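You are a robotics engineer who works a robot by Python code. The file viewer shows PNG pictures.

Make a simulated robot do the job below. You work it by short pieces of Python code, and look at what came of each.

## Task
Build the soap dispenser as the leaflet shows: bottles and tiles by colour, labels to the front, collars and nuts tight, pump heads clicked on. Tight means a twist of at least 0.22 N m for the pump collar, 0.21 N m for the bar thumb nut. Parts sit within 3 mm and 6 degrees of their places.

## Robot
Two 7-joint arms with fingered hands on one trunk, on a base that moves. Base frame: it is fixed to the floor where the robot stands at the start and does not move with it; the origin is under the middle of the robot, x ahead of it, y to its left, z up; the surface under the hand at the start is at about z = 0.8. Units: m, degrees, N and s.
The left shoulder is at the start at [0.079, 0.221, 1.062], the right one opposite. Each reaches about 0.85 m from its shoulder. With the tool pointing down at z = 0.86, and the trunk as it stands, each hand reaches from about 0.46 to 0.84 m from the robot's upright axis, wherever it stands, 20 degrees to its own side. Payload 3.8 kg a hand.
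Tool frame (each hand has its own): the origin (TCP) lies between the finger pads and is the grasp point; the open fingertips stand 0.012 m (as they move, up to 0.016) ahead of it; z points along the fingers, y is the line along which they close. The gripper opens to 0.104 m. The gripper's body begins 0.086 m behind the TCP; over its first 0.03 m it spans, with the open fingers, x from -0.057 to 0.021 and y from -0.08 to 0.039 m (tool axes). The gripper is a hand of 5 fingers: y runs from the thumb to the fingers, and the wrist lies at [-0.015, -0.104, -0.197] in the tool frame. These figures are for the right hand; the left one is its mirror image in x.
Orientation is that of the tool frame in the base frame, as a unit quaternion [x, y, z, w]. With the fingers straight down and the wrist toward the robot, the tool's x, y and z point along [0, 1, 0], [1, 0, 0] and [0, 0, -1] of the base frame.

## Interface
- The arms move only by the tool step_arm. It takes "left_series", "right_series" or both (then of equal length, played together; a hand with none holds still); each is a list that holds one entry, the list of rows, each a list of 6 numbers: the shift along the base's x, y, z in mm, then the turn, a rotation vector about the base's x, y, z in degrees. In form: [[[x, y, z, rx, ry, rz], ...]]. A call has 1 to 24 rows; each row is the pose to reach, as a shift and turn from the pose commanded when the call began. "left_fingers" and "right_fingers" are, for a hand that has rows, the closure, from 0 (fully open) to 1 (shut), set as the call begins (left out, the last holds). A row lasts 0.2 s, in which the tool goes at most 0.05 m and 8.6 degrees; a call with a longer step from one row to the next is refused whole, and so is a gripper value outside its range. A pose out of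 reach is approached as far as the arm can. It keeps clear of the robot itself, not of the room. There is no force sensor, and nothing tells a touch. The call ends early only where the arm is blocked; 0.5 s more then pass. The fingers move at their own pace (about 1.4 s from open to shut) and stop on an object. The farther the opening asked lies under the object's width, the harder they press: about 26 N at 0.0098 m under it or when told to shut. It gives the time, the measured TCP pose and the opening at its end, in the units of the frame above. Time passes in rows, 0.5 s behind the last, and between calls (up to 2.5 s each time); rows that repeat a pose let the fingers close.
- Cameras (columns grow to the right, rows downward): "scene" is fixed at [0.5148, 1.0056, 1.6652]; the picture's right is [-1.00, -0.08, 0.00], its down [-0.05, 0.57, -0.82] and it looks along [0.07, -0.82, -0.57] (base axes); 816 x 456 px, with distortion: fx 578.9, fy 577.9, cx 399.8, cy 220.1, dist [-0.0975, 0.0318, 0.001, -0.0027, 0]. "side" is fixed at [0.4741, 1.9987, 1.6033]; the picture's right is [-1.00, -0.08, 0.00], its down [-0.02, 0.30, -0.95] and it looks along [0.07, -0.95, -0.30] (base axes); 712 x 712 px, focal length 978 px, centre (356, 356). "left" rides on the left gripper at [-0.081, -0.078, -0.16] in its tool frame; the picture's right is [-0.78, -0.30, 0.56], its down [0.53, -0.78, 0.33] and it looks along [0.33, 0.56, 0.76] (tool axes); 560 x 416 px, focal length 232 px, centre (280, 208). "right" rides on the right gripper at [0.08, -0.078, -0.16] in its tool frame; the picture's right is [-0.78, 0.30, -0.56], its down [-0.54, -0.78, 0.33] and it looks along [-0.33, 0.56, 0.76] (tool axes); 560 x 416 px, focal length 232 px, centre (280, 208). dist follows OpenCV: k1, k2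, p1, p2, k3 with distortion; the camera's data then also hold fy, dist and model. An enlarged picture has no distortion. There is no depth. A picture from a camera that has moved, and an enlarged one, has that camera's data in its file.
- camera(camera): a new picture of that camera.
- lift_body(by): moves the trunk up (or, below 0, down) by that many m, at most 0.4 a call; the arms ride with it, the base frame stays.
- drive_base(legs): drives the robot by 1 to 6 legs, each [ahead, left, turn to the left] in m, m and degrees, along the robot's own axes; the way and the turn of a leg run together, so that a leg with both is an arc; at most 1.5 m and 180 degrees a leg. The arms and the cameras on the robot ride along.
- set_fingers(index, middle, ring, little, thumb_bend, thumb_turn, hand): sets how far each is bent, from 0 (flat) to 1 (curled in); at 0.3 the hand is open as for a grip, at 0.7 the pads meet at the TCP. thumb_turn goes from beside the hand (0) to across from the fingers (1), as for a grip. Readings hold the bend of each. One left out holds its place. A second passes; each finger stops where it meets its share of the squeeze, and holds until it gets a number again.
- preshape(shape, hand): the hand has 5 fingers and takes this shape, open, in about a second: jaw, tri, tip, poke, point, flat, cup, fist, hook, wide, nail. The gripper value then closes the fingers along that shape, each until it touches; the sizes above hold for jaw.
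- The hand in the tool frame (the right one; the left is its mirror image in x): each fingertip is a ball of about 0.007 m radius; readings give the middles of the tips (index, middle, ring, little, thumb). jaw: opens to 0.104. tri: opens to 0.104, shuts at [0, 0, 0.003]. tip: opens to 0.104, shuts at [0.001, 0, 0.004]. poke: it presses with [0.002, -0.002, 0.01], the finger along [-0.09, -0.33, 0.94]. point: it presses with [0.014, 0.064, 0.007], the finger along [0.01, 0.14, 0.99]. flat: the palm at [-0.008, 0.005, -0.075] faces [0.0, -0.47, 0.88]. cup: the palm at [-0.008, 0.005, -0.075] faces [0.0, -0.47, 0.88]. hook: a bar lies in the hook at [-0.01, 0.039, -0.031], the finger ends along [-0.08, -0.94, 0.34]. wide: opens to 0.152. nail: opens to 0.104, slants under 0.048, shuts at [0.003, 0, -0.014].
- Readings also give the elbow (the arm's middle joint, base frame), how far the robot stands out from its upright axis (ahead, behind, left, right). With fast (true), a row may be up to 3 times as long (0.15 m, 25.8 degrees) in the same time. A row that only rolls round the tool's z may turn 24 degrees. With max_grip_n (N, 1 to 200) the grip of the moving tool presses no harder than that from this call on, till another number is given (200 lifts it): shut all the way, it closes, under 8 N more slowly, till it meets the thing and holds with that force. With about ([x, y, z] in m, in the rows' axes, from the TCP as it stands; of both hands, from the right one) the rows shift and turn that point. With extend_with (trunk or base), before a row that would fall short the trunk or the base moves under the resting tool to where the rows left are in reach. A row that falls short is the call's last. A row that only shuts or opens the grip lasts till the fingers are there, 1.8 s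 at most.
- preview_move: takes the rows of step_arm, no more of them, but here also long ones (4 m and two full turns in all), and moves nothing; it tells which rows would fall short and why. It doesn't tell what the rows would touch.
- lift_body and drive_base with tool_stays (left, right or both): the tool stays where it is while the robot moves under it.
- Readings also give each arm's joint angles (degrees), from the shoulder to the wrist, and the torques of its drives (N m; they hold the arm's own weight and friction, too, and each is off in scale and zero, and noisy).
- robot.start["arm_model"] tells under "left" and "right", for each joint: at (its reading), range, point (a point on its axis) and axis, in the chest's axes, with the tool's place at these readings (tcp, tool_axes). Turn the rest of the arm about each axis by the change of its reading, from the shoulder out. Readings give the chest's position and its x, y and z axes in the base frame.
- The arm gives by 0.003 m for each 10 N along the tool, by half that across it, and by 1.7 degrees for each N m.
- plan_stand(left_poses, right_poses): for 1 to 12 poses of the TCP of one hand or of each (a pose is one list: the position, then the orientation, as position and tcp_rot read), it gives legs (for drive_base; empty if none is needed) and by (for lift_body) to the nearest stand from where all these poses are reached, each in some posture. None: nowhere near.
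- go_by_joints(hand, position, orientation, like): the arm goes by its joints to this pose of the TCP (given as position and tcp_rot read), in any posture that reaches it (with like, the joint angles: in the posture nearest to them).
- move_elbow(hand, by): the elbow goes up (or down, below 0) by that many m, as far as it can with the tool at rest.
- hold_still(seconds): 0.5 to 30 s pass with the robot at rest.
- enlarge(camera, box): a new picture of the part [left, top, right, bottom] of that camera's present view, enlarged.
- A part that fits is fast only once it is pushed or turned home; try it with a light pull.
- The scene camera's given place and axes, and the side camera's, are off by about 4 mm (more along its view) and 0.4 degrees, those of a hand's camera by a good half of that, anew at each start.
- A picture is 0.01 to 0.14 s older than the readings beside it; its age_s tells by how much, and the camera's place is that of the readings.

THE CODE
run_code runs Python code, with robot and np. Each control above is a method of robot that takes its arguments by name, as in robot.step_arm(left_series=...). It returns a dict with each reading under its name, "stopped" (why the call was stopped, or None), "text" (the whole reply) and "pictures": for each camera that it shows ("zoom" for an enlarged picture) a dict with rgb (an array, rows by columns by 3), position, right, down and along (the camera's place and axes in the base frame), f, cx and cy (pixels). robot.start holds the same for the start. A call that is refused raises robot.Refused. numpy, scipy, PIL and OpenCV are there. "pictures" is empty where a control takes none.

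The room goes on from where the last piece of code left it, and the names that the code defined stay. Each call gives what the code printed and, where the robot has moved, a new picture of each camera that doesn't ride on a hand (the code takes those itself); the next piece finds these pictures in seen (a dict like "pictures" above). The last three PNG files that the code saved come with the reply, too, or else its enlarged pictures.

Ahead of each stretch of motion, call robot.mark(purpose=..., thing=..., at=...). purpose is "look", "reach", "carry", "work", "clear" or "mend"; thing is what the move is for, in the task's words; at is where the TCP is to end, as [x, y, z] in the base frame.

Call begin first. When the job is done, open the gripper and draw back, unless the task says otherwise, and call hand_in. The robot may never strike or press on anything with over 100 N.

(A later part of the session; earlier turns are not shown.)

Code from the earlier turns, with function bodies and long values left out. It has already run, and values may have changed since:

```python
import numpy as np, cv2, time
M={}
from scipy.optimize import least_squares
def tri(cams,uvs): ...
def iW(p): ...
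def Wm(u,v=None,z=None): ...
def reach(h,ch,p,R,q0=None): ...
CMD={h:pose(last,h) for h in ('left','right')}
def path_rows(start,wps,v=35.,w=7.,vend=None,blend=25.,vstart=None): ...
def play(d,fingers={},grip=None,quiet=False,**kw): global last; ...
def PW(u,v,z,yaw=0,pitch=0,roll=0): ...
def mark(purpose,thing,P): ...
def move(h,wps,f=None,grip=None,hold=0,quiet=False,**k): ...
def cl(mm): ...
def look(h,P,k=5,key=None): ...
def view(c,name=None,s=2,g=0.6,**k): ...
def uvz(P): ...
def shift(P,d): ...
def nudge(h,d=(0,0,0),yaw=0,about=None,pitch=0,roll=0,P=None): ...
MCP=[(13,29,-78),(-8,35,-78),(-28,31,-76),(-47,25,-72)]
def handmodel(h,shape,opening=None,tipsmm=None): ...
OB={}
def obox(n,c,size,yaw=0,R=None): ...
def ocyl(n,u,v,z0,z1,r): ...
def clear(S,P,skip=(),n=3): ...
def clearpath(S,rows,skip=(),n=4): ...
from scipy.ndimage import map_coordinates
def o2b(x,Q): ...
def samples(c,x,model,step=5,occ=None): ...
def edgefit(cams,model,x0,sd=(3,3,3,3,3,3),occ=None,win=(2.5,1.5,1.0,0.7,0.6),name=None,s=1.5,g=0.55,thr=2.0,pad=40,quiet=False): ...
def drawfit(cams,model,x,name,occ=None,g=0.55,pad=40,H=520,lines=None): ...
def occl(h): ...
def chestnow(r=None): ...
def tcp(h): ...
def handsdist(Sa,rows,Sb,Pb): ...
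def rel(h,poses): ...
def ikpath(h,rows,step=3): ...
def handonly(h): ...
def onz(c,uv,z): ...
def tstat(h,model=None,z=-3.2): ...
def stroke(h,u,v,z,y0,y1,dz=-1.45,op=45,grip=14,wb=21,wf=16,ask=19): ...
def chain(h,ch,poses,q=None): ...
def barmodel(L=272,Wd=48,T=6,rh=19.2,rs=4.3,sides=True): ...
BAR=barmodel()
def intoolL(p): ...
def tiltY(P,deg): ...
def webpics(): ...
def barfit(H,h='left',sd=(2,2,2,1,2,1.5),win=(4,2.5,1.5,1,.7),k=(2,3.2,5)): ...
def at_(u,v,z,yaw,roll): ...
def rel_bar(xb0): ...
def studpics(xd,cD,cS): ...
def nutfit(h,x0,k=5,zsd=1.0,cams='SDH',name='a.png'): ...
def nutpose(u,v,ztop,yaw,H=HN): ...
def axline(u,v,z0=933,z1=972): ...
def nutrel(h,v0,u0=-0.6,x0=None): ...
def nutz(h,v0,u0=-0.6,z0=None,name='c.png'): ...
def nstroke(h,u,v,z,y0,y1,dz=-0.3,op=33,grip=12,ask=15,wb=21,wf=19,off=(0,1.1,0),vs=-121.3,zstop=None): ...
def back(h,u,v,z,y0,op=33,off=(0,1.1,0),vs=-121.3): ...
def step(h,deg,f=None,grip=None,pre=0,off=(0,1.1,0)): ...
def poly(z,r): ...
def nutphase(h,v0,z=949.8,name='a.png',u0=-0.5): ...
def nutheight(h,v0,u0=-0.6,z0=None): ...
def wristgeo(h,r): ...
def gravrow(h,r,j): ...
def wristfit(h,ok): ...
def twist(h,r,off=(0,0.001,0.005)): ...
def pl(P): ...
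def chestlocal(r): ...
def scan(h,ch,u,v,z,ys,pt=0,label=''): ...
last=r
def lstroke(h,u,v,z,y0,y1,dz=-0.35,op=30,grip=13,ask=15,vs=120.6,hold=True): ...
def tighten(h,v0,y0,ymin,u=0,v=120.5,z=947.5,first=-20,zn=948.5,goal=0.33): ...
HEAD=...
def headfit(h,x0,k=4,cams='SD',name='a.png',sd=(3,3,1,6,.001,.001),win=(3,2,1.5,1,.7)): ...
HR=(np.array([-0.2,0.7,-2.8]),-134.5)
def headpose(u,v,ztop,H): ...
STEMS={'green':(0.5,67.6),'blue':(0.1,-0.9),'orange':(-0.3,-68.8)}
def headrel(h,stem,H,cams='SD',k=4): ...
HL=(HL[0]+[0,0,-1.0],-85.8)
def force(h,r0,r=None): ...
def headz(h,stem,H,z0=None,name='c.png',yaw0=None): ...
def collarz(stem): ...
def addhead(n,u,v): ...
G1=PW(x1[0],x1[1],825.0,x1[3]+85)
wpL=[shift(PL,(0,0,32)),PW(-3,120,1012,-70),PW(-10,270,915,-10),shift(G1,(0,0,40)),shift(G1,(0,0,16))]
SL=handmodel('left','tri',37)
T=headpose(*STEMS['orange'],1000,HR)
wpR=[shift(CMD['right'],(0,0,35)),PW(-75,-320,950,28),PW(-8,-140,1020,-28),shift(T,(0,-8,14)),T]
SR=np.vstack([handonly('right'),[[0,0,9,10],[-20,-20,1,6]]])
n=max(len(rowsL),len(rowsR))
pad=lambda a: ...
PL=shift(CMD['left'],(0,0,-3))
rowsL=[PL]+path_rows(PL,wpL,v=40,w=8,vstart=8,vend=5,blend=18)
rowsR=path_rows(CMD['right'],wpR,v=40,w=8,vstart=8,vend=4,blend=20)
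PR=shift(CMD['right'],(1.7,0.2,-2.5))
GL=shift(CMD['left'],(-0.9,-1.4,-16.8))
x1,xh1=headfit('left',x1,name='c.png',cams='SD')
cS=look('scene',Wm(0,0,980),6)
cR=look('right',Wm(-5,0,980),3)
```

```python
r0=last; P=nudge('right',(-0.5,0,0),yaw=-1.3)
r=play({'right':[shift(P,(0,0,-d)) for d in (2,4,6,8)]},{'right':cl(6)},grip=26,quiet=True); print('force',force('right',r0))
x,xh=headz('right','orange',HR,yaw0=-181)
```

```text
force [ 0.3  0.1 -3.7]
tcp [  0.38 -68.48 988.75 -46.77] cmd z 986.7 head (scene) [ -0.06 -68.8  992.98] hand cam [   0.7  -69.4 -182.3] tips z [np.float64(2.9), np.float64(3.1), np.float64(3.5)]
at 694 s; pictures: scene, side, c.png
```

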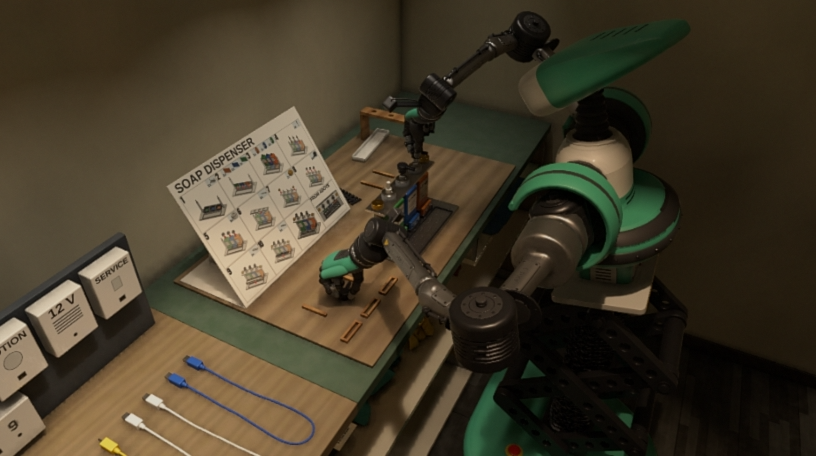

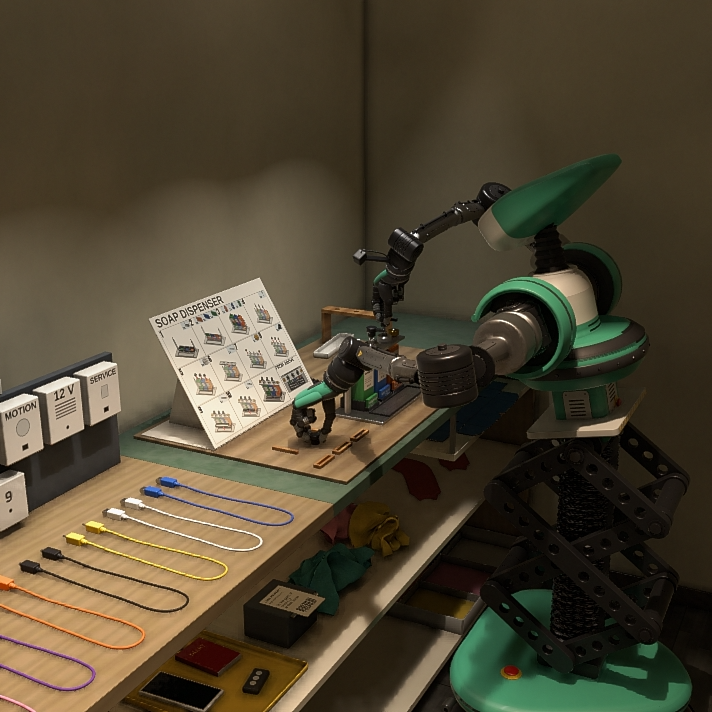

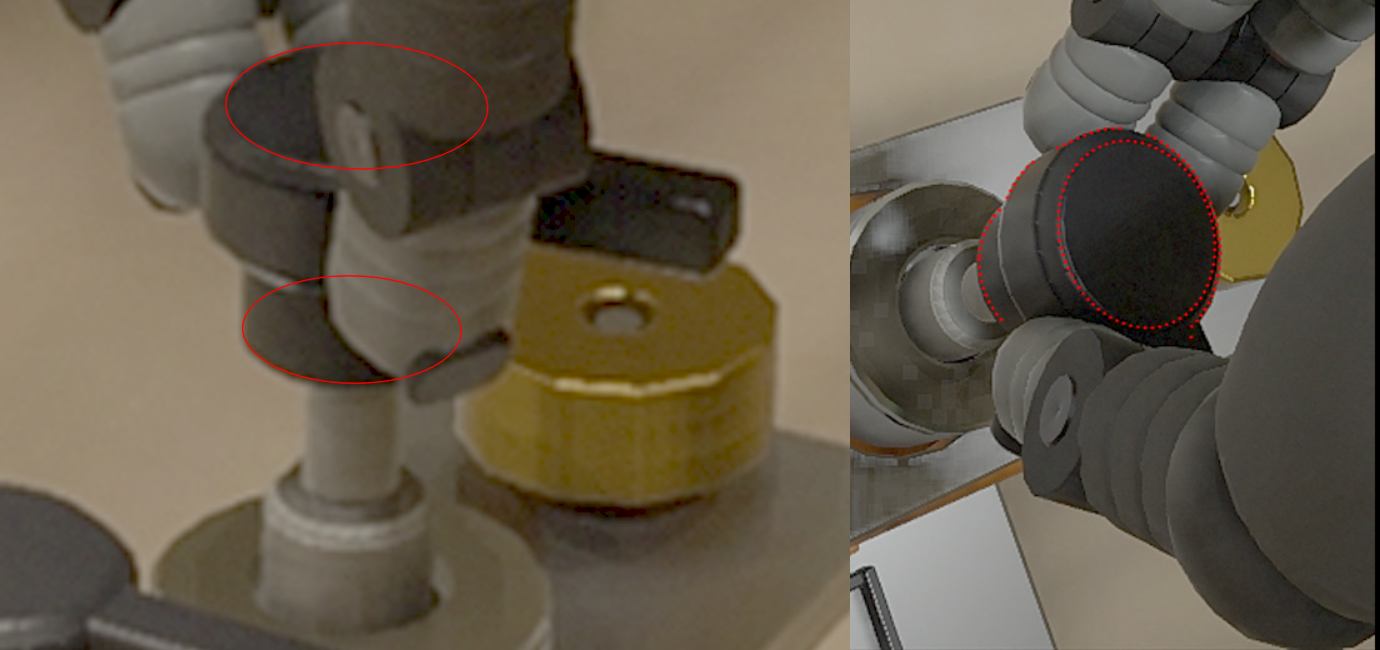

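```python
P=CMD['right']; mark('work','pump head',shift(P,(0,0,-8)))
r=play({'right':[shift(P,(0,0,-d)) for d in (2.5,5,7.5,10)]},quiet=True); Fz=force('right',r0); print('force',Fz,end=' ')
x,xh=headz('right','orange',HR,yaw0=-181)
for i in range(3):
    if Fz[2]<-21 or abs(Fz[0])+abs(Fz[1])>10: break
    r=play({'right':[shift(CMD['right'],(0,0,-2.5))]},quiet=True); Fz=force('right',r0); print('force',Fz,end=' ')
    x,xh=headz('right','orange',HR,yaw0=-181,z0=x[2]-0.5)
```

```text
force [  1.2  -0.4 -10. ] tcp [ -0.21 -67.32 982.46 -46.64] cmd z 976.7 head (scene) [ -0.07 -68.8  985.66] hand cam [  -0.2  -69.7 -181.2] tips z [np.float64(2.9), np.float64(3.1), np.float64(3.5)]
force [  1.5   0.3 -12.5] tcp [  0.04 -67.21 981.97 -46.64] cmd z 974.2 head (scene) [  0.34 -68.8  985.02] hand cam [   0.   -69.9 -182.6] tips z [np.float64(2.9), np.float64(3.1), np.float64(3.5)]
force [  1.8  -0.8 -16.6] tcp [  0.4  -67.86 981.26 -46.65] cmd z 971.7 head (scene) [ -0.01 -68.8  985.12] hand cam [  -0.4  -68.6 -181.4] tips z [np.float64(2.9), np.float64(2.6), np.float64(3.4)]
force [  3.    0.2 -21.3] tcp [  0.42 -67.64 980.95 -46.74] cmd z 969.2 head (scene) [  0.34 -68.8  984.81] hand cam [  -0.4  -68.7 -181.7] tips z [np.float64(2.9), np.float64(2.6), np.float64(3.4)]
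at 696 s; pictures: scene, side, c.png
```

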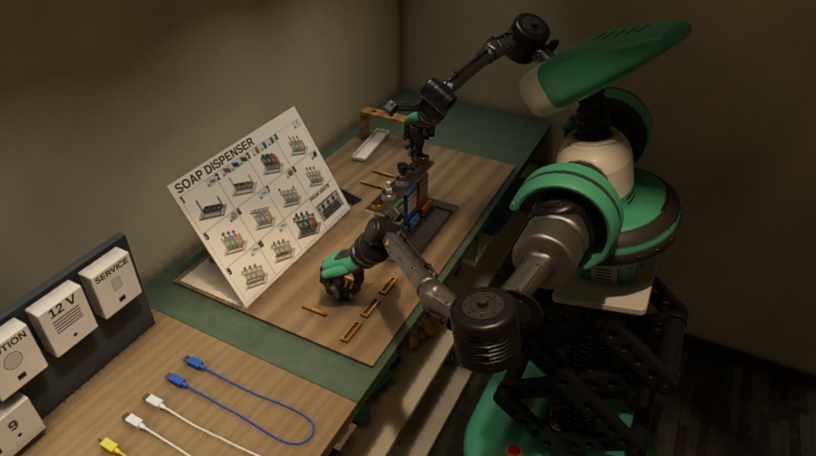

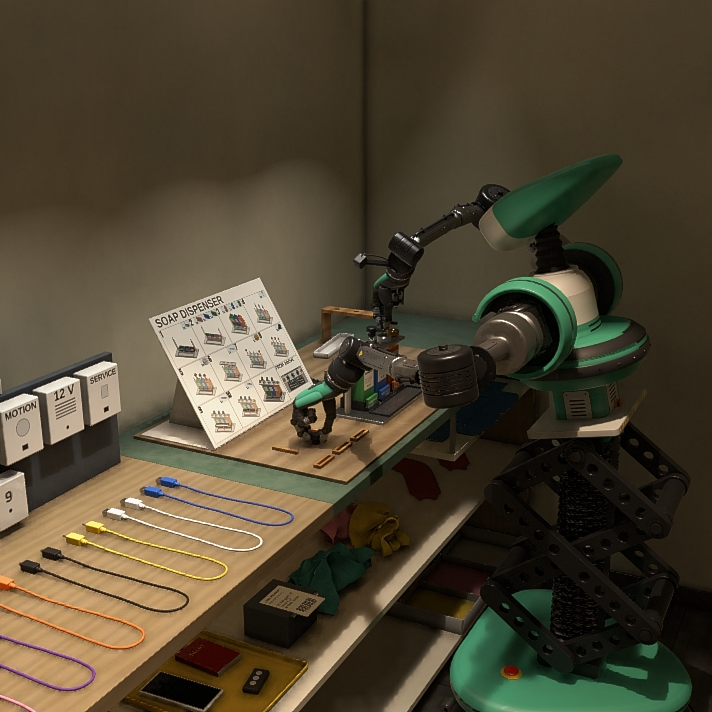

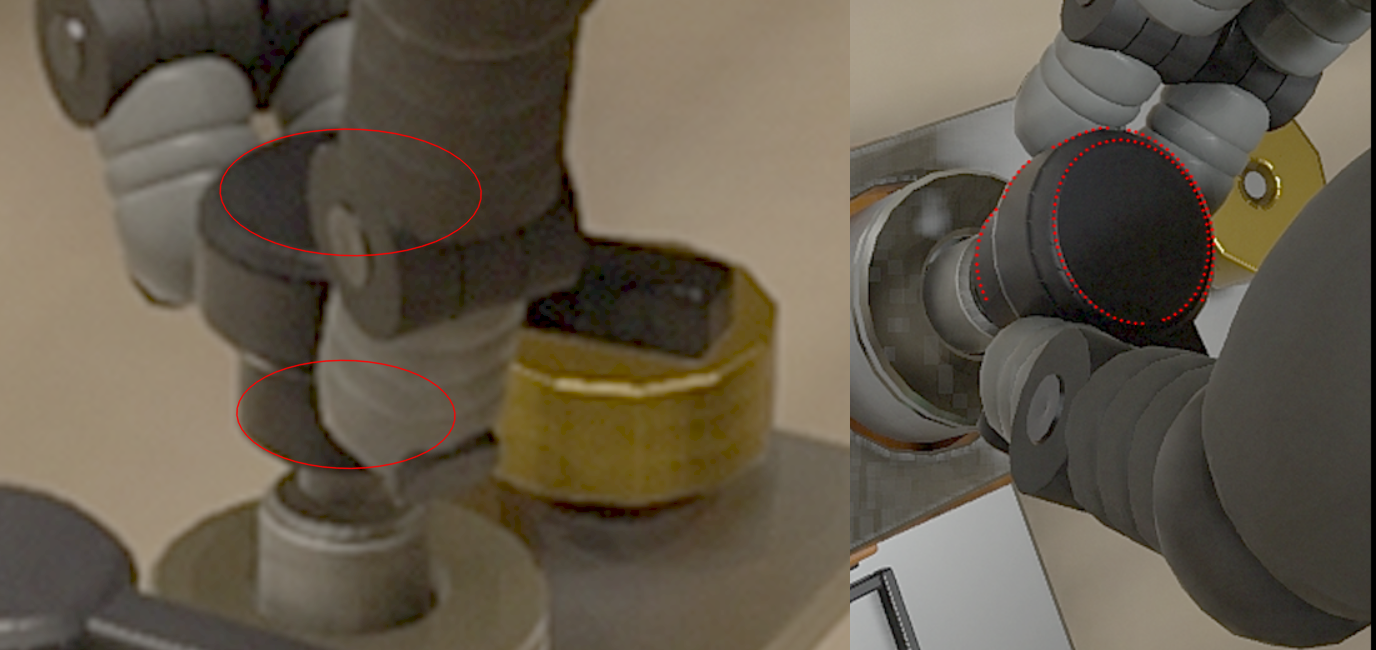

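```python
import inspect
print(HL,HR,STEMS)
print(uvz(CMD['right']),uvz(tcp('right')))
print(uvz(CMD['left']),uvz(tcp('left')))
print(force('right',r0))
```

```text
(array([-0.9,  0.1, -1.3]), -85.8) (array([-0.2,  0.7, -2.8]), -134.5) {'green': (0.5, 67.6), 'blue': (0.1, -0.9), 'orange': (-0.3, -68.8)}
[  0.55 -67.96 969.2  -46.8   -0.     0.  ] [  0.42 -67.64 980.95 -46.74   0.38   0.39]
[-13.28 294.36 824.2    5.8   -0.     0.  ] [-15.67 296.85 826.78   5.7    0.17  -0.28]
[  3.    0.2 -21.3]
at 696 s; pictures: none, as the robot has not moved
```

```python
P=nudge('right',(0,0,15.5)); mark('work','orange pump head',P)
r=move('right',[P],v=4)
print(force('right',r0)); x,xh=headz('right','orange',HR,z0=985)
```

```text
right uvz [  0.3 -68.  983.9] yaw/pitch/roll [-46.7   0.1  -0.2] open 0.0158 tri q [134.8, 20.1, -105.5, 105.4, 88.5, -101.5, 124.9]
   err mm [-0.2 -0.  -0.8] deg [-0.22  0.13  0.14] t 697.8
[-0.2  0.5  5.6]
tcp [ -0.07 -67.41 983.7  -46.64] cmd z 984.7 head (scene) [  1.38 -68.8  985.92] hand cam [  -0.4  -67.6 -181.8] tips z [np.float64(4.7), np.float64(4.3), np.float64(3.4)]
at 698 s; pictures: scene, side, c.png
```

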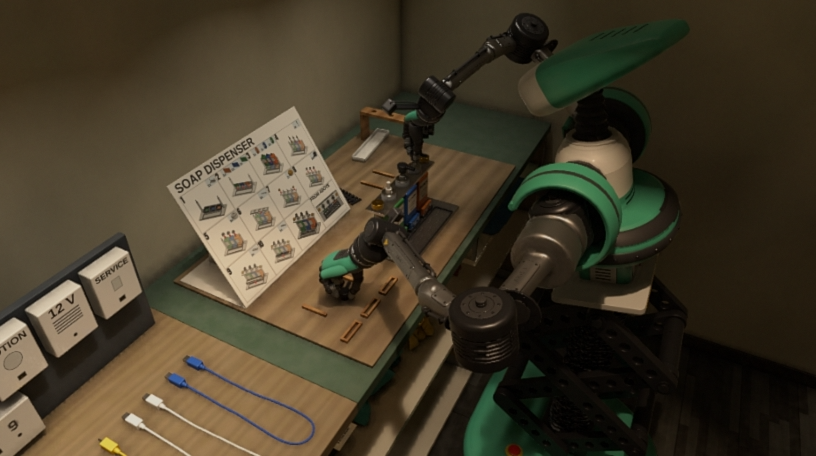

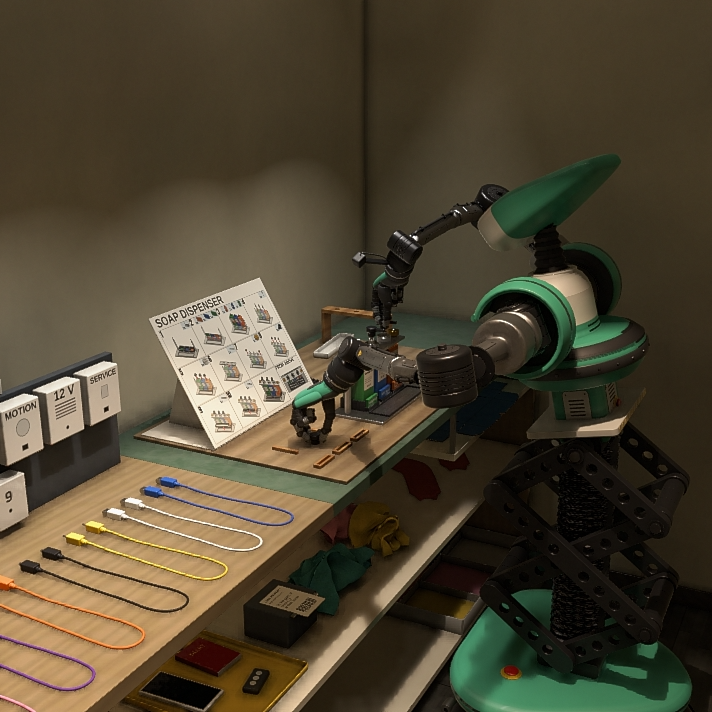

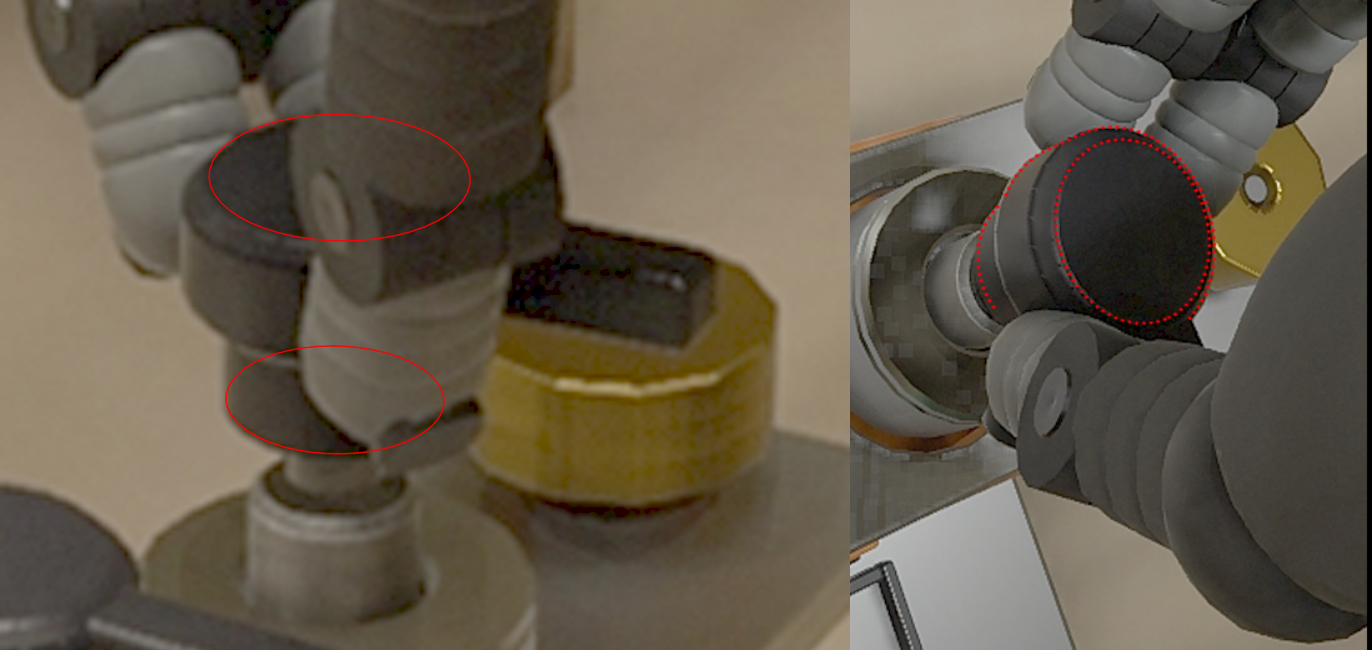

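```python
P=nudge('right',(0,0,1.8)); mark('work','orange pump head',P)
r=move('right',[P],v=4)
print(force('right',r0)); x,xh=headz('right','orange',HR,z0=985.3)
```

```text
right uvz [  0.7 -66.7 984.2] yaw/pitch/roll [-46.7   0.1  -0.1] open 0.0156 tri q [134.8, 20.3, -105.5, 105.7, 88.5, -101.5, 125.1]
   err mm [ 0.1  1.2 -2.3] deg [-0.16  0.03  0.14] t 698.4
[-1.5 -0.4  8.2]
tcp [ -0.11 -67.38 984.83 -46.62] cmd z 986.5 head (scene) [  0.8  -68.8  986.43] hand cam [  -0.8  -69.7 -181.6] tips z [np.float64(4.7), np.float64(4.3), np.float64(3.4)]
at 698 s; pictures: scene, side, c.png
```

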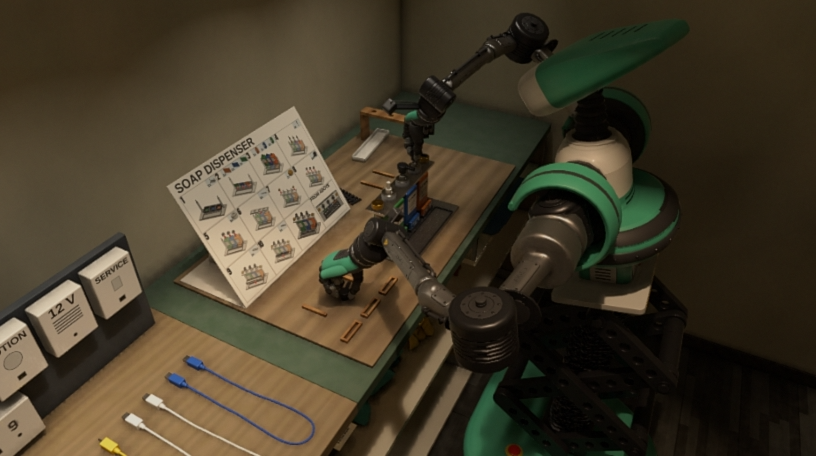

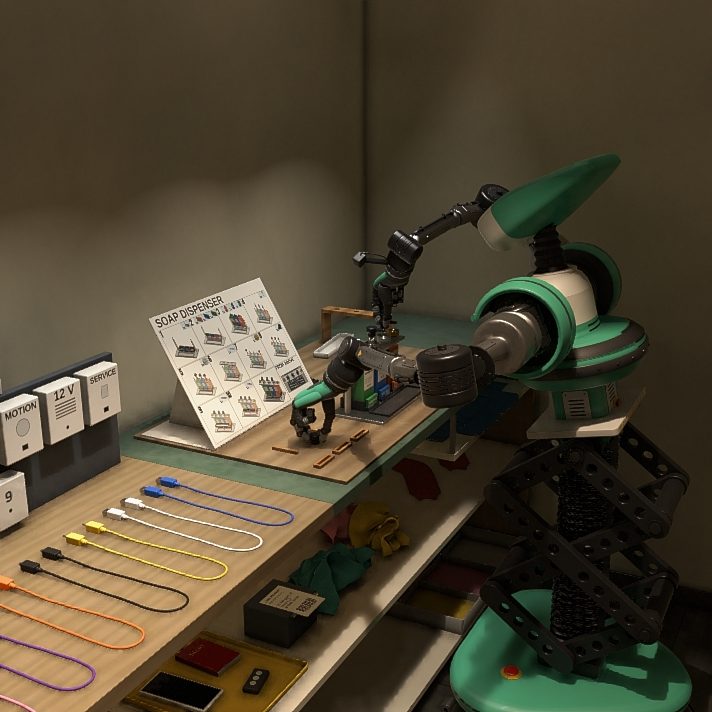

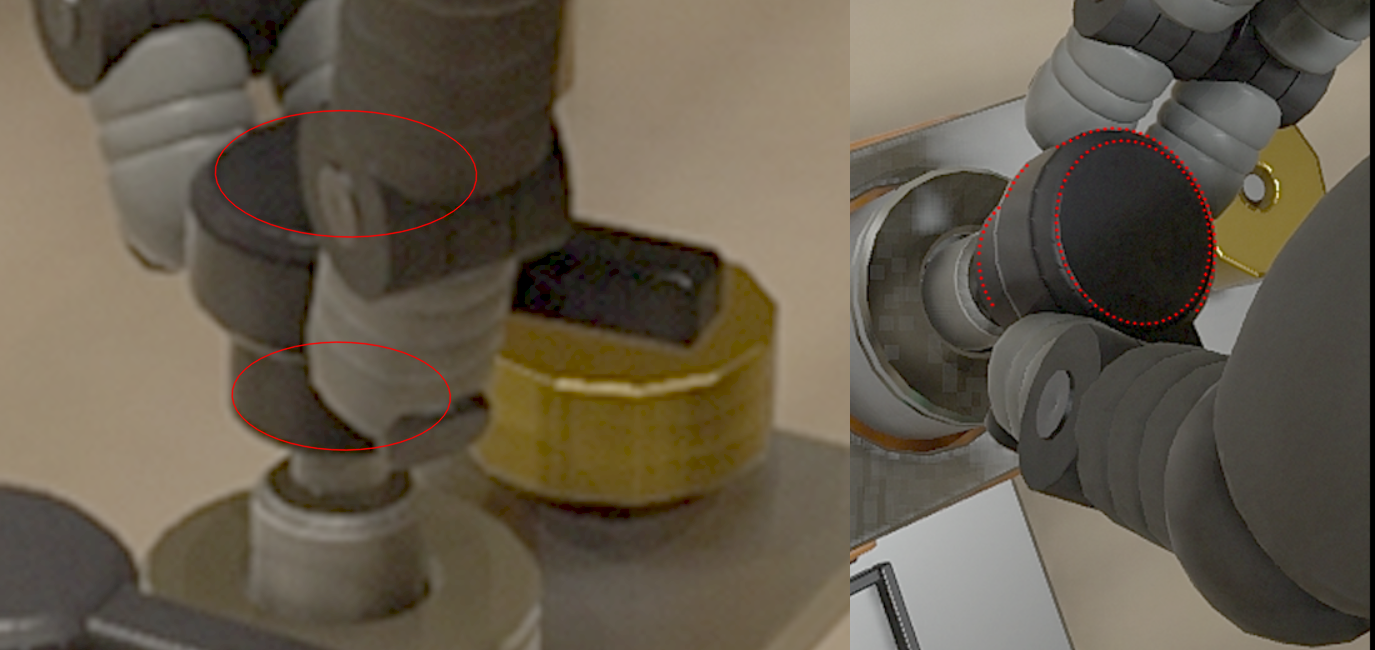

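```python
cT=look('scene',Wm(274,-325,820),8); cT2=look('side',Wm(274,-325,820),8)
view(cT,'a.png',s=2,g=0.6); view(cT2,'b.png',s=2,g=0.6)
print(list(M.keys()))
print(list(OB.keys()))
```

```text
['R0', 'L0', 'S0', 'D0', 'D0h', 'S0h', 'L1', 'R1', 'L2', 'L3', 'R2', 'Rm', 'Sm', 'Dm', 'Rc1', 'Sc1', 'Sbar', 'Dbar', 'Sbar2', 'Stop', 'Dtop', 'far_r', 'grid_r', 'fin_r']
['board', 'base', 'pockets', 'slots', 'postL', 'studL', 'postR', 'studR', 'rack', 'rack1', 'rack2', 'leaflet', 'nutR', 'nutL', 'head1', 'head2', 'head3', 'tiles', 'bar', 'b_blue', 'b_blueN', 'b_green', 'b_greenN', 'b_orange', 'b_orangeN', 'p_greena', 'p_greenb', 'p_greenc', 'p_bluea', 'p_blueb', 'p_bluec', 'p_orangea', 'p_orangeb', 'p_orangec', 'c_orange', 'c_green', 'c_blue', 'strip1', 'strip2', 'h_blue', 'h_bluen']
at 698 s; pictures: a.png, b.png
```

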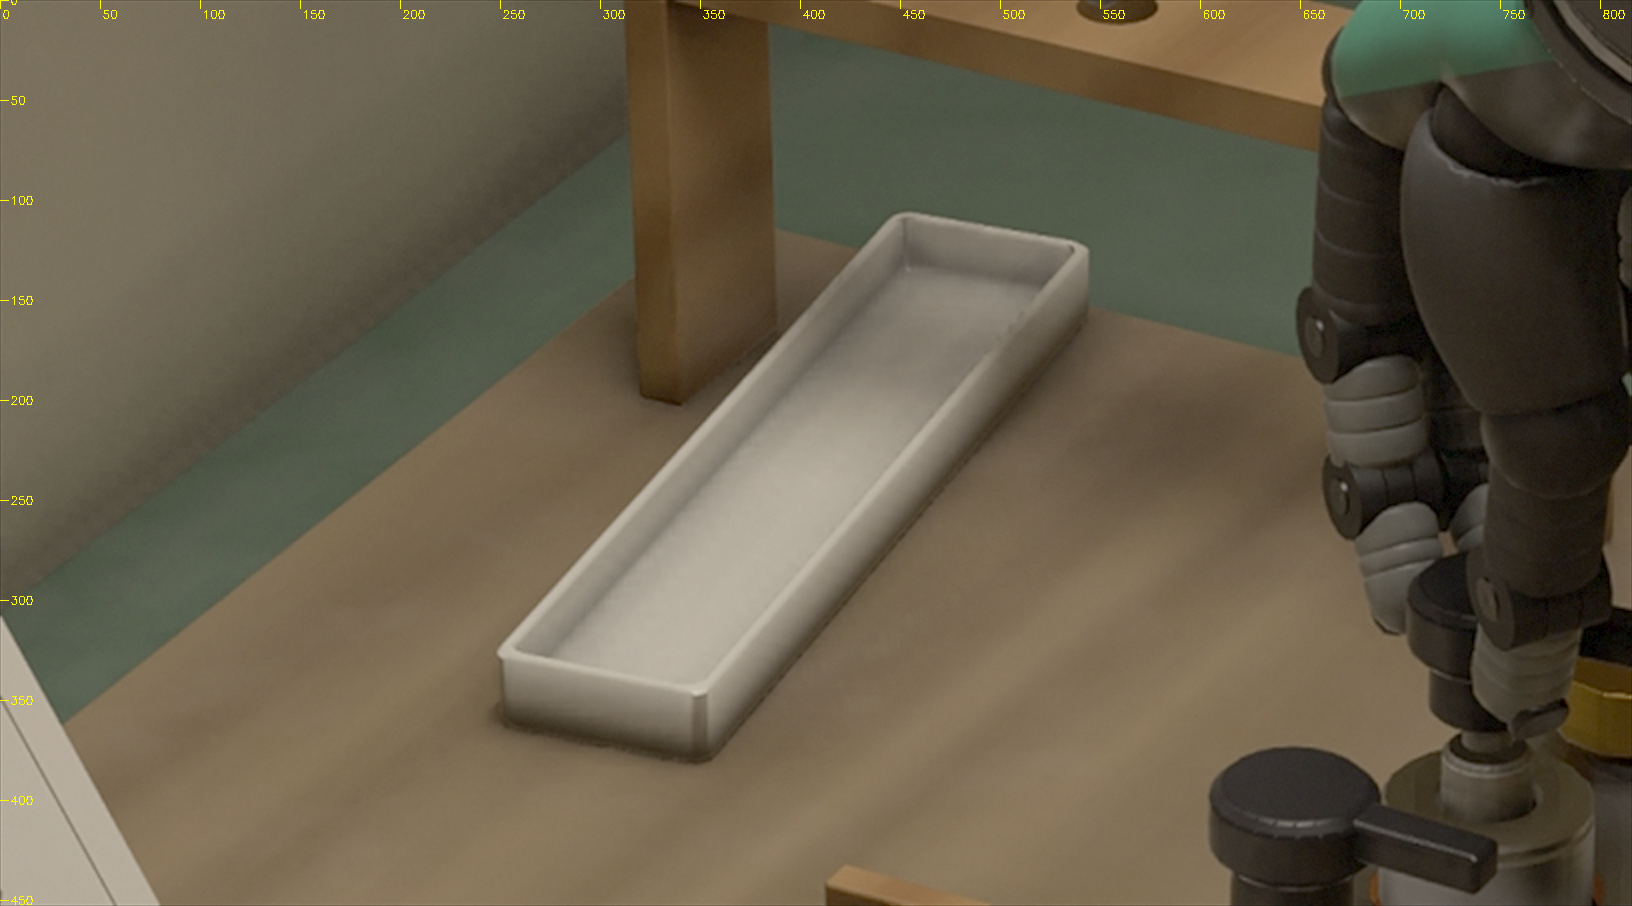

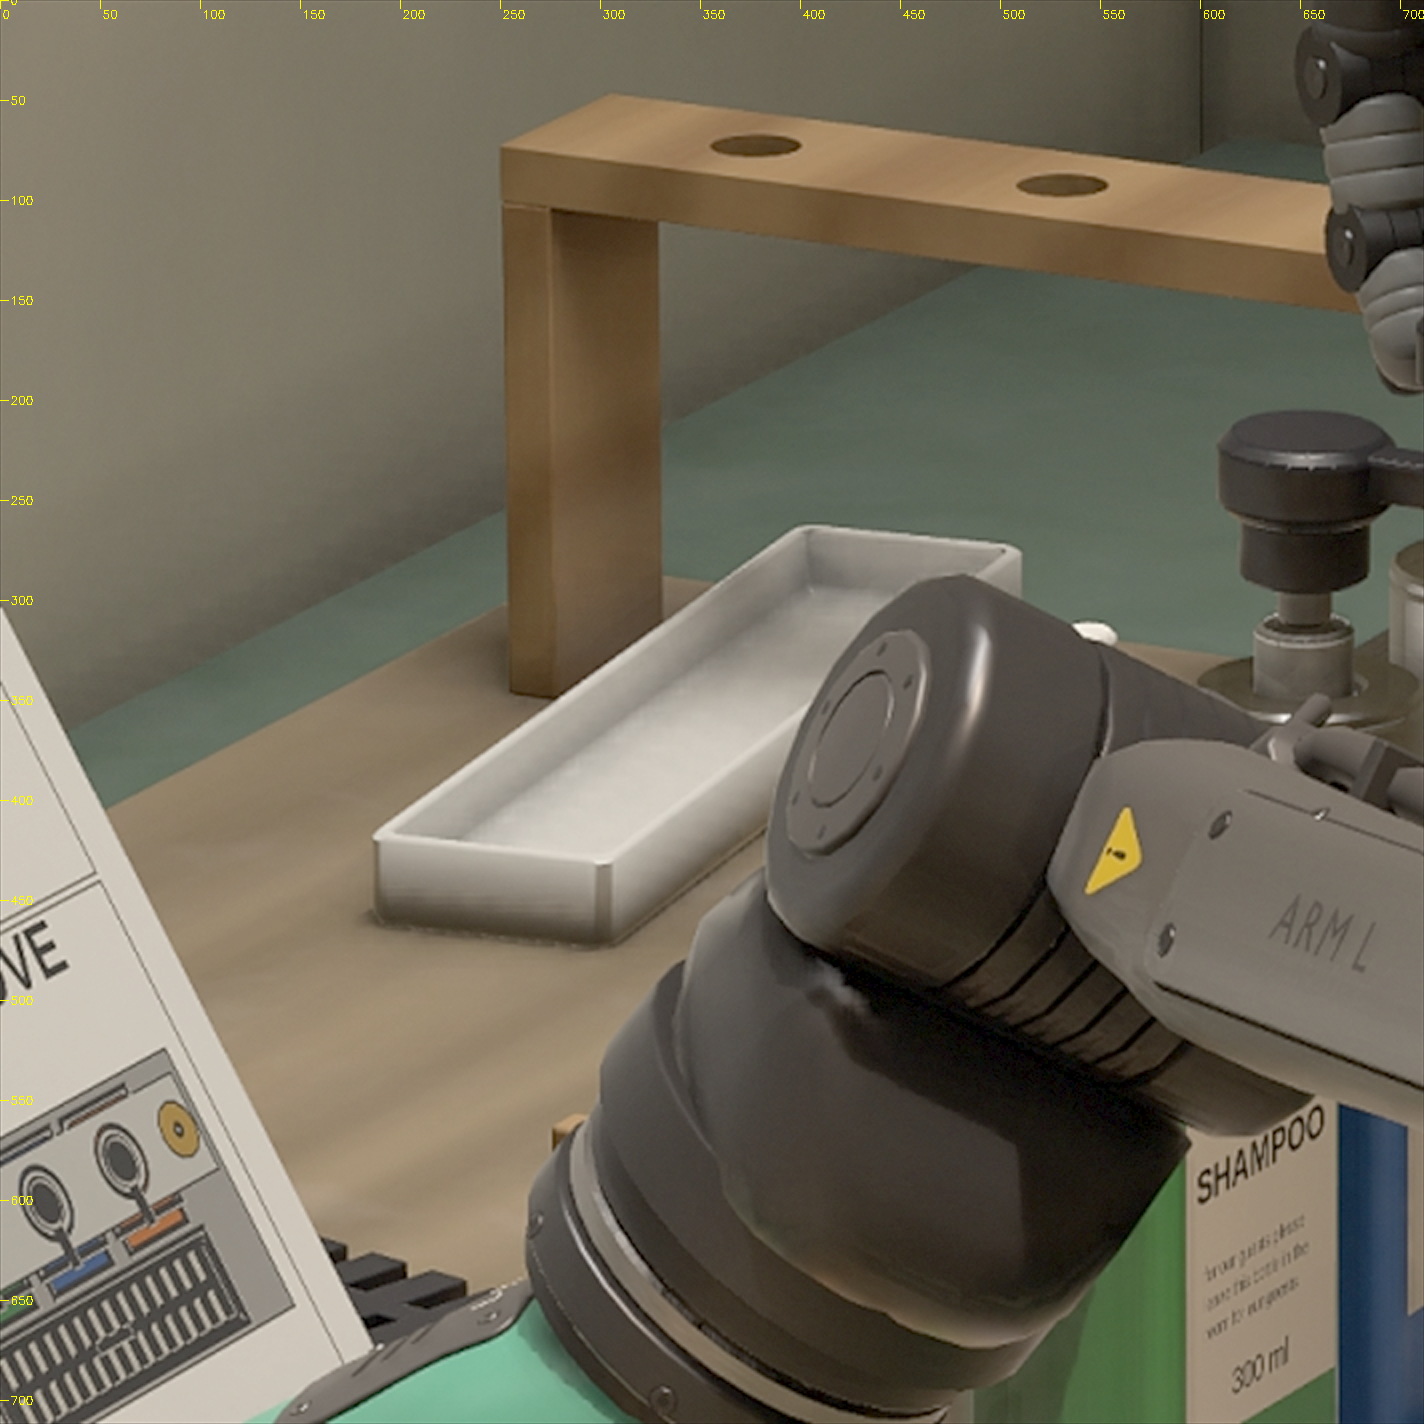

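```python
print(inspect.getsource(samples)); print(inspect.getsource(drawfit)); print(type(BAR),len(BAR)); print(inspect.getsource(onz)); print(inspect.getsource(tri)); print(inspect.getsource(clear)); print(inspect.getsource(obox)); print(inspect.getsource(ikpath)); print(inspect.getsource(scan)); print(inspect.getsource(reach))
for a,b in [((249,326),(186,417)),((351,346),(303,431)),((448,104),(398,261)),((543,122),(510,273)),((250,359),(187,459)),((352,381),(304,472))]:
    print(tri([cT,cT2],[a,b]))
for k in ['rack','rack1','rack2','leaflet','strip1','strip2']: print(k,OB[k])
```

```text
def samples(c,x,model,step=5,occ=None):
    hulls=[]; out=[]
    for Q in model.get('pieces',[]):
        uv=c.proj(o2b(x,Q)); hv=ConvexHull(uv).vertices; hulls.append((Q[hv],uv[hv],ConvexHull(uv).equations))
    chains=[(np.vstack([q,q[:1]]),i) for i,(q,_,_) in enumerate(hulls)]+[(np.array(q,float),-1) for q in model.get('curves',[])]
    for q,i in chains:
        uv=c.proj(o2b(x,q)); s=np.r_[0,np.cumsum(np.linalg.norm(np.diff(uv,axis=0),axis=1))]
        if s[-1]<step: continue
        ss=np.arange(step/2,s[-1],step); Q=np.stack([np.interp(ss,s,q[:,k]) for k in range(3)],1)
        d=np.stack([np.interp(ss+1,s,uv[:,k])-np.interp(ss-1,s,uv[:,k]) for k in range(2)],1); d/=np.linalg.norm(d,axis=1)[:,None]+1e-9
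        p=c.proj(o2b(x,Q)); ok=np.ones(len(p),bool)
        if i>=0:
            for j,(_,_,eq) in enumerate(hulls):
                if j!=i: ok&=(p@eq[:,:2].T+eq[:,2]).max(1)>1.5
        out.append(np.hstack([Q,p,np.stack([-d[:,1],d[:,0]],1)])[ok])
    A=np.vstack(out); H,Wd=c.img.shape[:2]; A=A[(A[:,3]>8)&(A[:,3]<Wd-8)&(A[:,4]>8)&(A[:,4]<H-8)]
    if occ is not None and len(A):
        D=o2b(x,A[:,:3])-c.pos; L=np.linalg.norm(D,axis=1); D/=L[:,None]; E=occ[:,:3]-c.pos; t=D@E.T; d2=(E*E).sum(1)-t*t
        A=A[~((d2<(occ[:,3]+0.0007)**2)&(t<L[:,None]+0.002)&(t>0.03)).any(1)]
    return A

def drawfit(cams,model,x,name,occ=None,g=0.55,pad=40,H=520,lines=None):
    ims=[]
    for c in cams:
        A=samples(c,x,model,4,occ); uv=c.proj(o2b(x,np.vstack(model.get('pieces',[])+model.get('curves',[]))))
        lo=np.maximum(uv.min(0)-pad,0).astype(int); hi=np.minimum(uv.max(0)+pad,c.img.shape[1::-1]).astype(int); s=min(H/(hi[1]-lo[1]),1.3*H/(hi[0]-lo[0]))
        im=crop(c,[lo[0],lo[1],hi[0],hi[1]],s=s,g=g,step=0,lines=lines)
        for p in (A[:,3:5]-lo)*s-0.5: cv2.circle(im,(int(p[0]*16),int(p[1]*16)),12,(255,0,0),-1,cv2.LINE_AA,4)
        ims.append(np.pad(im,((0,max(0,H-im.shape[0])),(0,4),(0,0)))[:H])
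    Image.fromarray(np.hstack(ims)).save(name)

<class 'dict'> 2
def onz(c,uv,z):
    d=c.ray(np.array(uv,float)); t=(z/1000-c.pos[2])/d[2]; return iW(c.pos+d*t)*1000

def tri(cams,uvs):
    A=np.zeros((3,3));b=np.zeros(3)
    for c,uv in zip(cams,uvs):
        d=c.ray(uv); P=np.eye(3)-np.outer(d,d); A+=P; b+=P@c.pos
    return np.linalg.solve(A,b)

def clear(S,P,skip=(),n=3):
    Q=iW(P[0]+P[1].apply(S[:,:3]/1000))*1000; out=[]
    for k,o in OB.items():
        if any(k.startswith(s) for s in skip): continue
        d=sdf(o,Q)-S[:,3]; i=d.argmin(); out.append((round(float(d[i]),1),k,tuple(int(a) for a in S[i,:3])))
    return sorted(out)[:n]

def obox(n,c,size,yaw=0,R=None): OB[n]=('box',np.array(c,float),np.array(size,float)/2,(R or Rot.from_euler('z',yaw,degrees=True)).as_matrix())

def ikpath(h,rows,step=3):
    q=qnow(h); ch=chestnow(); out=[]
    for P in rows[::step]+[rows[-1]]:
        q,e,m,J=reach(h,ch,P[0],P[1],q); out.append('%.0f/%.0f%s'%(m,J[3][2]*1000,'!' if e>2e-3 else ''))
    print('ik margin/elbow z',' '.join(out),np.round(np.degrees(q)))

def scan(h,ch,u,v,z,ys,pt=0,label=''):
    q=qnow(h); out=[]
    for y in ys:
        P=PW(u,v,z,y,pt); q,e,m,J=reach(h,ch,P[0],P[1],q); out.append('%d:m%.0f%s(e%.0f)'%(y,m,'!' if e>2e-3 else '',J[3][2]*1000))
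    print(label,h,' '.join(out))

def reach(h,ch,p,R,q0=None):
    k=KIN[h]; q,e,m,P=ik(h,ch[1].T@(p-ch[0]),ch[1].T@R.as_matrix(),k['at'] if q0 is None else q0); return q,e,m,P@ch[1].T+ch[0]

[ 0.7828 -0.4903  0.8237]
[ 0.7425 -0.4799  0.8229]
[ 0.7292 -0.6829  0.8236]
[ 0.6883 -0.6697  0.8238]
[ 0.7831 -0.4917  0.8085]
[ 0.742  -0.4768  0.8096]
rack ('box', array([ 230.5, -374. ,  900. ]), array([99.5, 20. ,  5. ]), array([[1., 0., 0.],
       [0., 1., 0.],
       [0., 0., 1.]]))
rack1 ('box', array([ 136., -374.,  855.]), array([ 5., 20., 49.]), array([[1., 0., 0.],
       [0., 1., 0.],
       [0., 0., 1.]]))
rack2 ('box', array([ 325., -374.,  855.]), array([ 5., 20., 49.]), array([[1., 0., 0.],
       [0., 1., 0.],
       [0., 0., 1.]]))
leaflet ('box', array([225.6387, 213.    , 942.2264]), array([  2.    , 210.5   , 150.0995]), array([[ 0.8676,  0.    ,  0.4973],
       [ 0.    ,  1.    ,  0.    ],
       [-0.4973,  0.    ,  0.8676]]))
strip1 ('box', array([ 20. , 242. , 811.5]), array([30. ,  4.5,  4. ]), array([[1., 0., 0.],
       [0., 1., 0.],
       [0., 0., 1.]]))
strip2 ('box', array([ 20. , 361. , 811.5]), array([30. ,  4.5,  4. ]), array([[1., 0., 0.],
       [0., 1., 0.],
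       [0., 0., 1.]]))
at 698 s; pictures: none, as the robot has not moved
```

```python
def mktray(L=199,Wd=44,H=16,ch=1.5,t=1.8):
    a,b=Wd/2,L/2
    o=np.array([(a,b-ch),(a-ch,b),(-a+ch,b),(-a,b-ch),(-a,-b+ch),(-a+ch,-b),(a-ch,-b),(a,-b+ch)])
    return {'pieces':[np.vstack([np.c_[o,np.zeros(8)],np.c_[o,np.full(8,-H)]])]}
for p in [(249,326),(351,346),(448,104),(543,122)]: print(np.round(onz(cT,p,823.5),1))
def fitdims(cams,mk,d0,x0,sdd,sd,occ=None,win=(3,2,1.5,1,.7)):
    """edge fit with free sizes"""
    d=np.array(d0,float); x=np.array(x0,float); sd=np.maximum(np.array(sd,float),1e-4)
    G=[cv2.GaussianBlur(np.sqrt(c.img.astype(np.float32)/255)*255,(0,0),0.9) for c in cams]
    for wmm in win:
        D=[]; mod=mk(*d)
        for c,I in zip(cams,G):
            k=c.f/np.linalg.norm(o2b(x,np.zeros(3))-c.pos)/1000; A=samples(c,x,mod,max(3,k*1.0),occ)
            w=max(2.0,wmm*k); t=np.arange(-w-1,w+1.01,0.25); xy=A[:,None,3:5]+t[None,:,None]*A[:,None,5:7]-0.5
            pr=np.stack([map_coordinates(I[...,ch],[xy[...,1],xy[...,0]],order=1,mode='nearest') for ch in range(3)],-1)
            gr=np.linalg.norm(pr[:,8:]-pr[:,:-8],axis=-1)/2; tt=t[4:-4]; j=(gr*np.exp(-0.5*(tt/w/1.2)**2)).argmax(1); m=gr[np.arange(len(j)),j]
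            ok=(m>2)&(j>0)&(j<len(tt)-1); A=A[ok]; D.append((A,A[:,3:5]+tt[j[ok]][:,None]*A[:,5:7],k))
        dd=d.copy()
        def res(y):
            sc=np.array([y[7]/dd[1],y[6]/dd[0],y[8]/dd[2]])
            r=np.concatenate([((c.proj(o2b(y[:6],e[0][:,:3]*sc))-e[1])*e[0][:,5:7]).sum(1)/e[2]/(0.35*wmm) for c,e in zip(cams,D)]); r=np.sign(r)*np.sqrt(np.log1p(r*r))*0.5
            return np.r_[r,(y[:6]-x0)/sd,(y[6:]-d0)/sdd]
        y=least_squares(res,np.r_[x,d]).x; x,d=y[:6],y[6:]
    print(np.round(x,2),np.round(d,2)); return x,d
xT,dT=fitdims([cT,cT2],mktray,np.array([200,44,16.]),np.array([274,-327,823.5,6.5,0,0]),np.array([3,2,1]),(4,4,0.5,3,.001,.001))
drawfit([cT,cT2],mktray(*dT),xT,'a.png',H=750)
```

```text
[ 285.  -226.1  822.8]
[ 243.1 -230.8  822.8]
[ 309.8 -424.3  822.8]
[ 267.4 -428.2  822.8]
[ 275.85 -327.5   822.8     6.76   -0.     -0.  ] [198.84  42.88  16.63]
at 698 s; pictures: a.png
```

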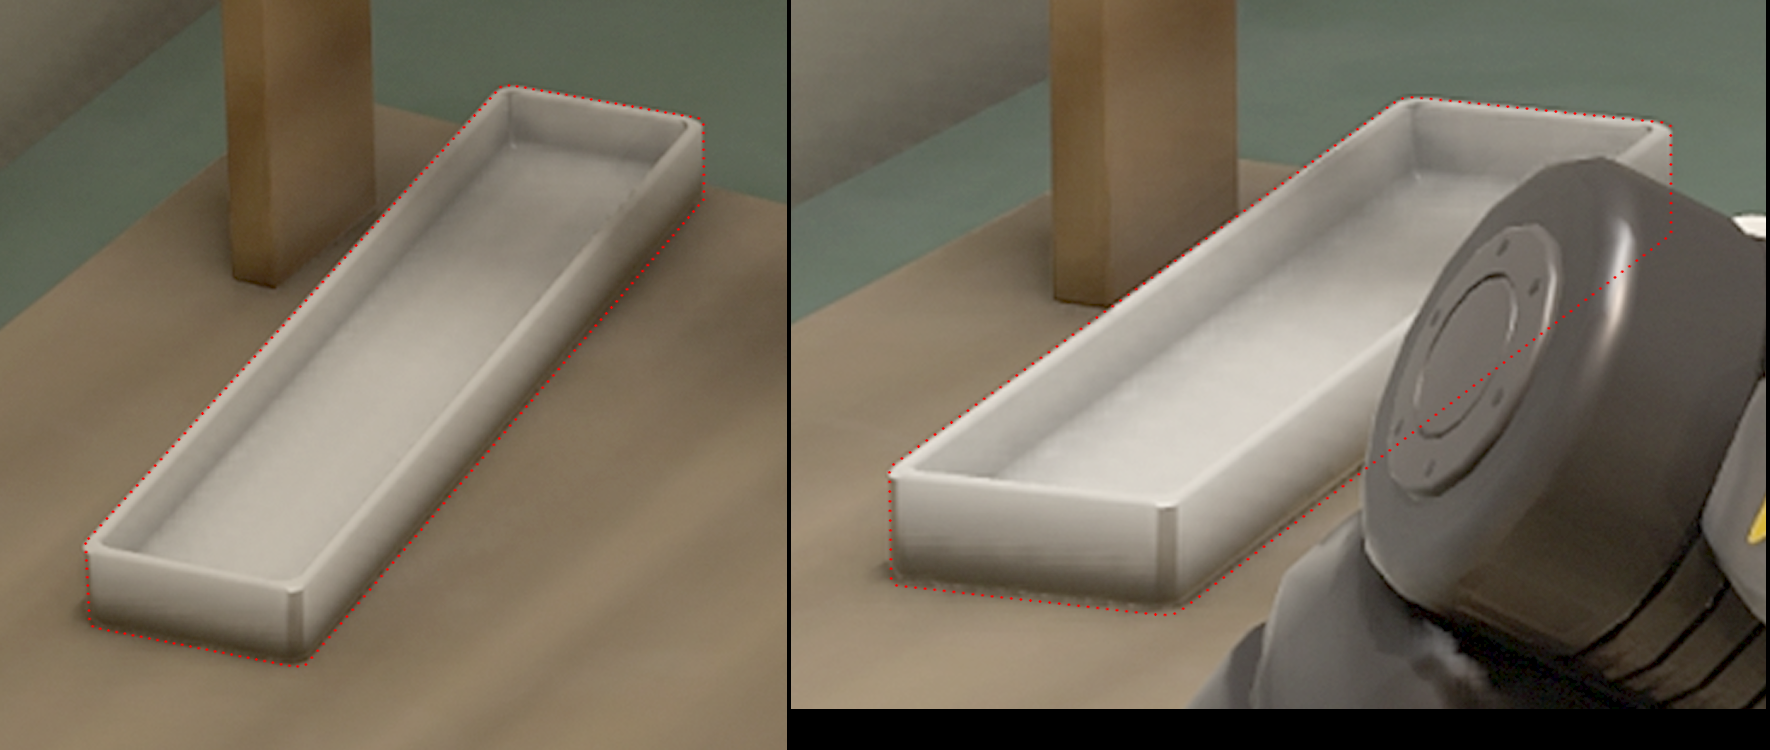

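```python
for k in ['base','pockets','slots','tiles','b_blue','bar','postL','h_blue','h_bluen']: print(k,OB[k][:3])
addhead('orange',*STEMS['orange'])
TRAY=mktray(199,43,15.2)
def traygrip(x,off,dz=1.5,pitch=0,roll=0):
    a=np.radians(x[3]); e1=np.array([np.cos(a),np.sin(a)]); e2=np.array([-np.sin(a),np.cos(a)])
    p=x[:2]-20.6*e1+off*e2; return PW(p[0],p[1],x[2]+dz,x[3],pitch,roll)
S2=handmodel('right','tri',2); S16=handmodel('right','tri',18)
for off in (20,30,36,42,50):
    P=traygrip(xT,off); print(off,uvz(P)[:4],clear(S16,P,('board',),3))
ch=chestnow(); print(iW(ch[0])*1000)
scan('right',ch,250,-288,824,[0,7,15])
xS=np.array([-70.6,0,829.7,0,0,0])
for off in (36,42):
    P=traygrip(xS,off); print('seat',off,uvz(P)[:4],clear(S2,P,(),4),clear(S16,P,(),4))
scan('right',ch,-91,40,831,[-10,0,10])
print(MCP); print(np.round(np.array(last['right_fingertips'])*1000,1))
```

```text
base ('box', array([-31.3,   0. , 810.5]), array([ 66., 139.,   4.]))
pockets ('box', array([ -0.35,   0.  , 826.5 ]), array([31. , 99.5, 12. ]))
slots ('box', array([-36.,   0., 819.]), array([ 5. , 96. ,  4.5]))
tiles ('box', array([-34.7,   0. , 829. ]), array([ 3.  , 92.5 , 14.25]))
b_blue ('box', array([  0.5,  -0.7, 870.2]), array([26.5, 26.5, 55.7]))
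bar ('box', array([ -0.4,   0. , 930. ]), array([ 24.25, 136.  ,   3.  ]))
postL ('cyl', array([ -0.35, 120.3 , 870.5 ]), 8)
h_blue ('cyl', array([  0.1 ,  -0.9 , 974.05]), 12.6)
h_bluen ('box', array([-20.9,  -0.9, 980.5]), array([12. ,  3.5,  3. ]))
20 [ 253.03 -310.06  824.3     6.76] [(-11.9, 'rack', (-47, 16, -79)), (30.1, 'rack2', (-47, 22, -73)), (52.0, 'rack1', (-15, -57, -134))]
30 [ 251.86 -300.13  824.3     6.76] [(-1.9, 'rack', (-47, 16, -79)), (32.4, 'rack2', (-47, 22, -73)), (54.4, 'rack1', (-15, -57, -134))]
36 [ 251.15 -294.17  824.3     6.76] [(4.0, 'rack', (-47, 16, -79)), (34.9, 'rack2', (-47, 22, -73)), (56.4, 'rack1', (-15, -57, -134))]
42 [ 250.45 -288.21  824.3     6.76] [(10.0, 'rack', (-47, 16, -79)), (37.9, 'rack2', (-47, 22, -73)), (58.8, 'rack1', (-15, -57, -134))]
50 [ 249.5  -280.27  824.3     6.76] [(17.9, 'rack', (-47, 16, -79)), (42.8, 'rack2', (-47, 22, -73)), (62.4, 'rack1', (-15, -57, -134))]
[-455.1999  -20.6764 1091.0793]
 right 0:m50(e1069) 7:m56(e1050) 15:m52(e1037)
seat 36 [-91.2  36.  831.2  -0. ] [(4.2, 'base', (0, -6, 4)), (11.2, 'board', (0, -6, 4)), (19.7, 'tiles', (-8, 27, -22)), (21.4, 'b_blue', (-8, 35, -78))] [(4.2, 'base', (9, 14, 5)), (11.1, 'board', (0, -14, 5)), (12.7, 'tiles', (-8, 35, -22)), (17.3, 'b_blue', (-8, 40, -30))]
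seat 42 [-91.2  42.  831.2  -0. ] [(4.2, 'base', (0, -6, 4)), (11.2, 'board', (0, -6, 4)), (19.7, 'tiles', (-8, 27, -22)), (20.8, 'b_green', (-8, 35, -78))] [(4.2, 'base', (9, 14, 5)), (11.1, 'board', (0, -14, 5)), (12.7, 'tiles', (-8, 35, -22)), (17.0, 'b_green', (-8, 40, -30))]
 right -10:m24(e1146) 0:m21(e1127) 10:m19(e1108)
[(13, 29, -78), (-8, 35, -78), (-28, 29, -77), (-47, 22, -73)]
[[  8.8  15.    4.7]
 [ -7.8  14.8   4.3]
 [-25.6  -4.  -65.9]
 [-37.   -6.  -69.7]
 [  0.5 -17.    3.4]]
at 698 s; pictures: none, as the robot has not moved
```

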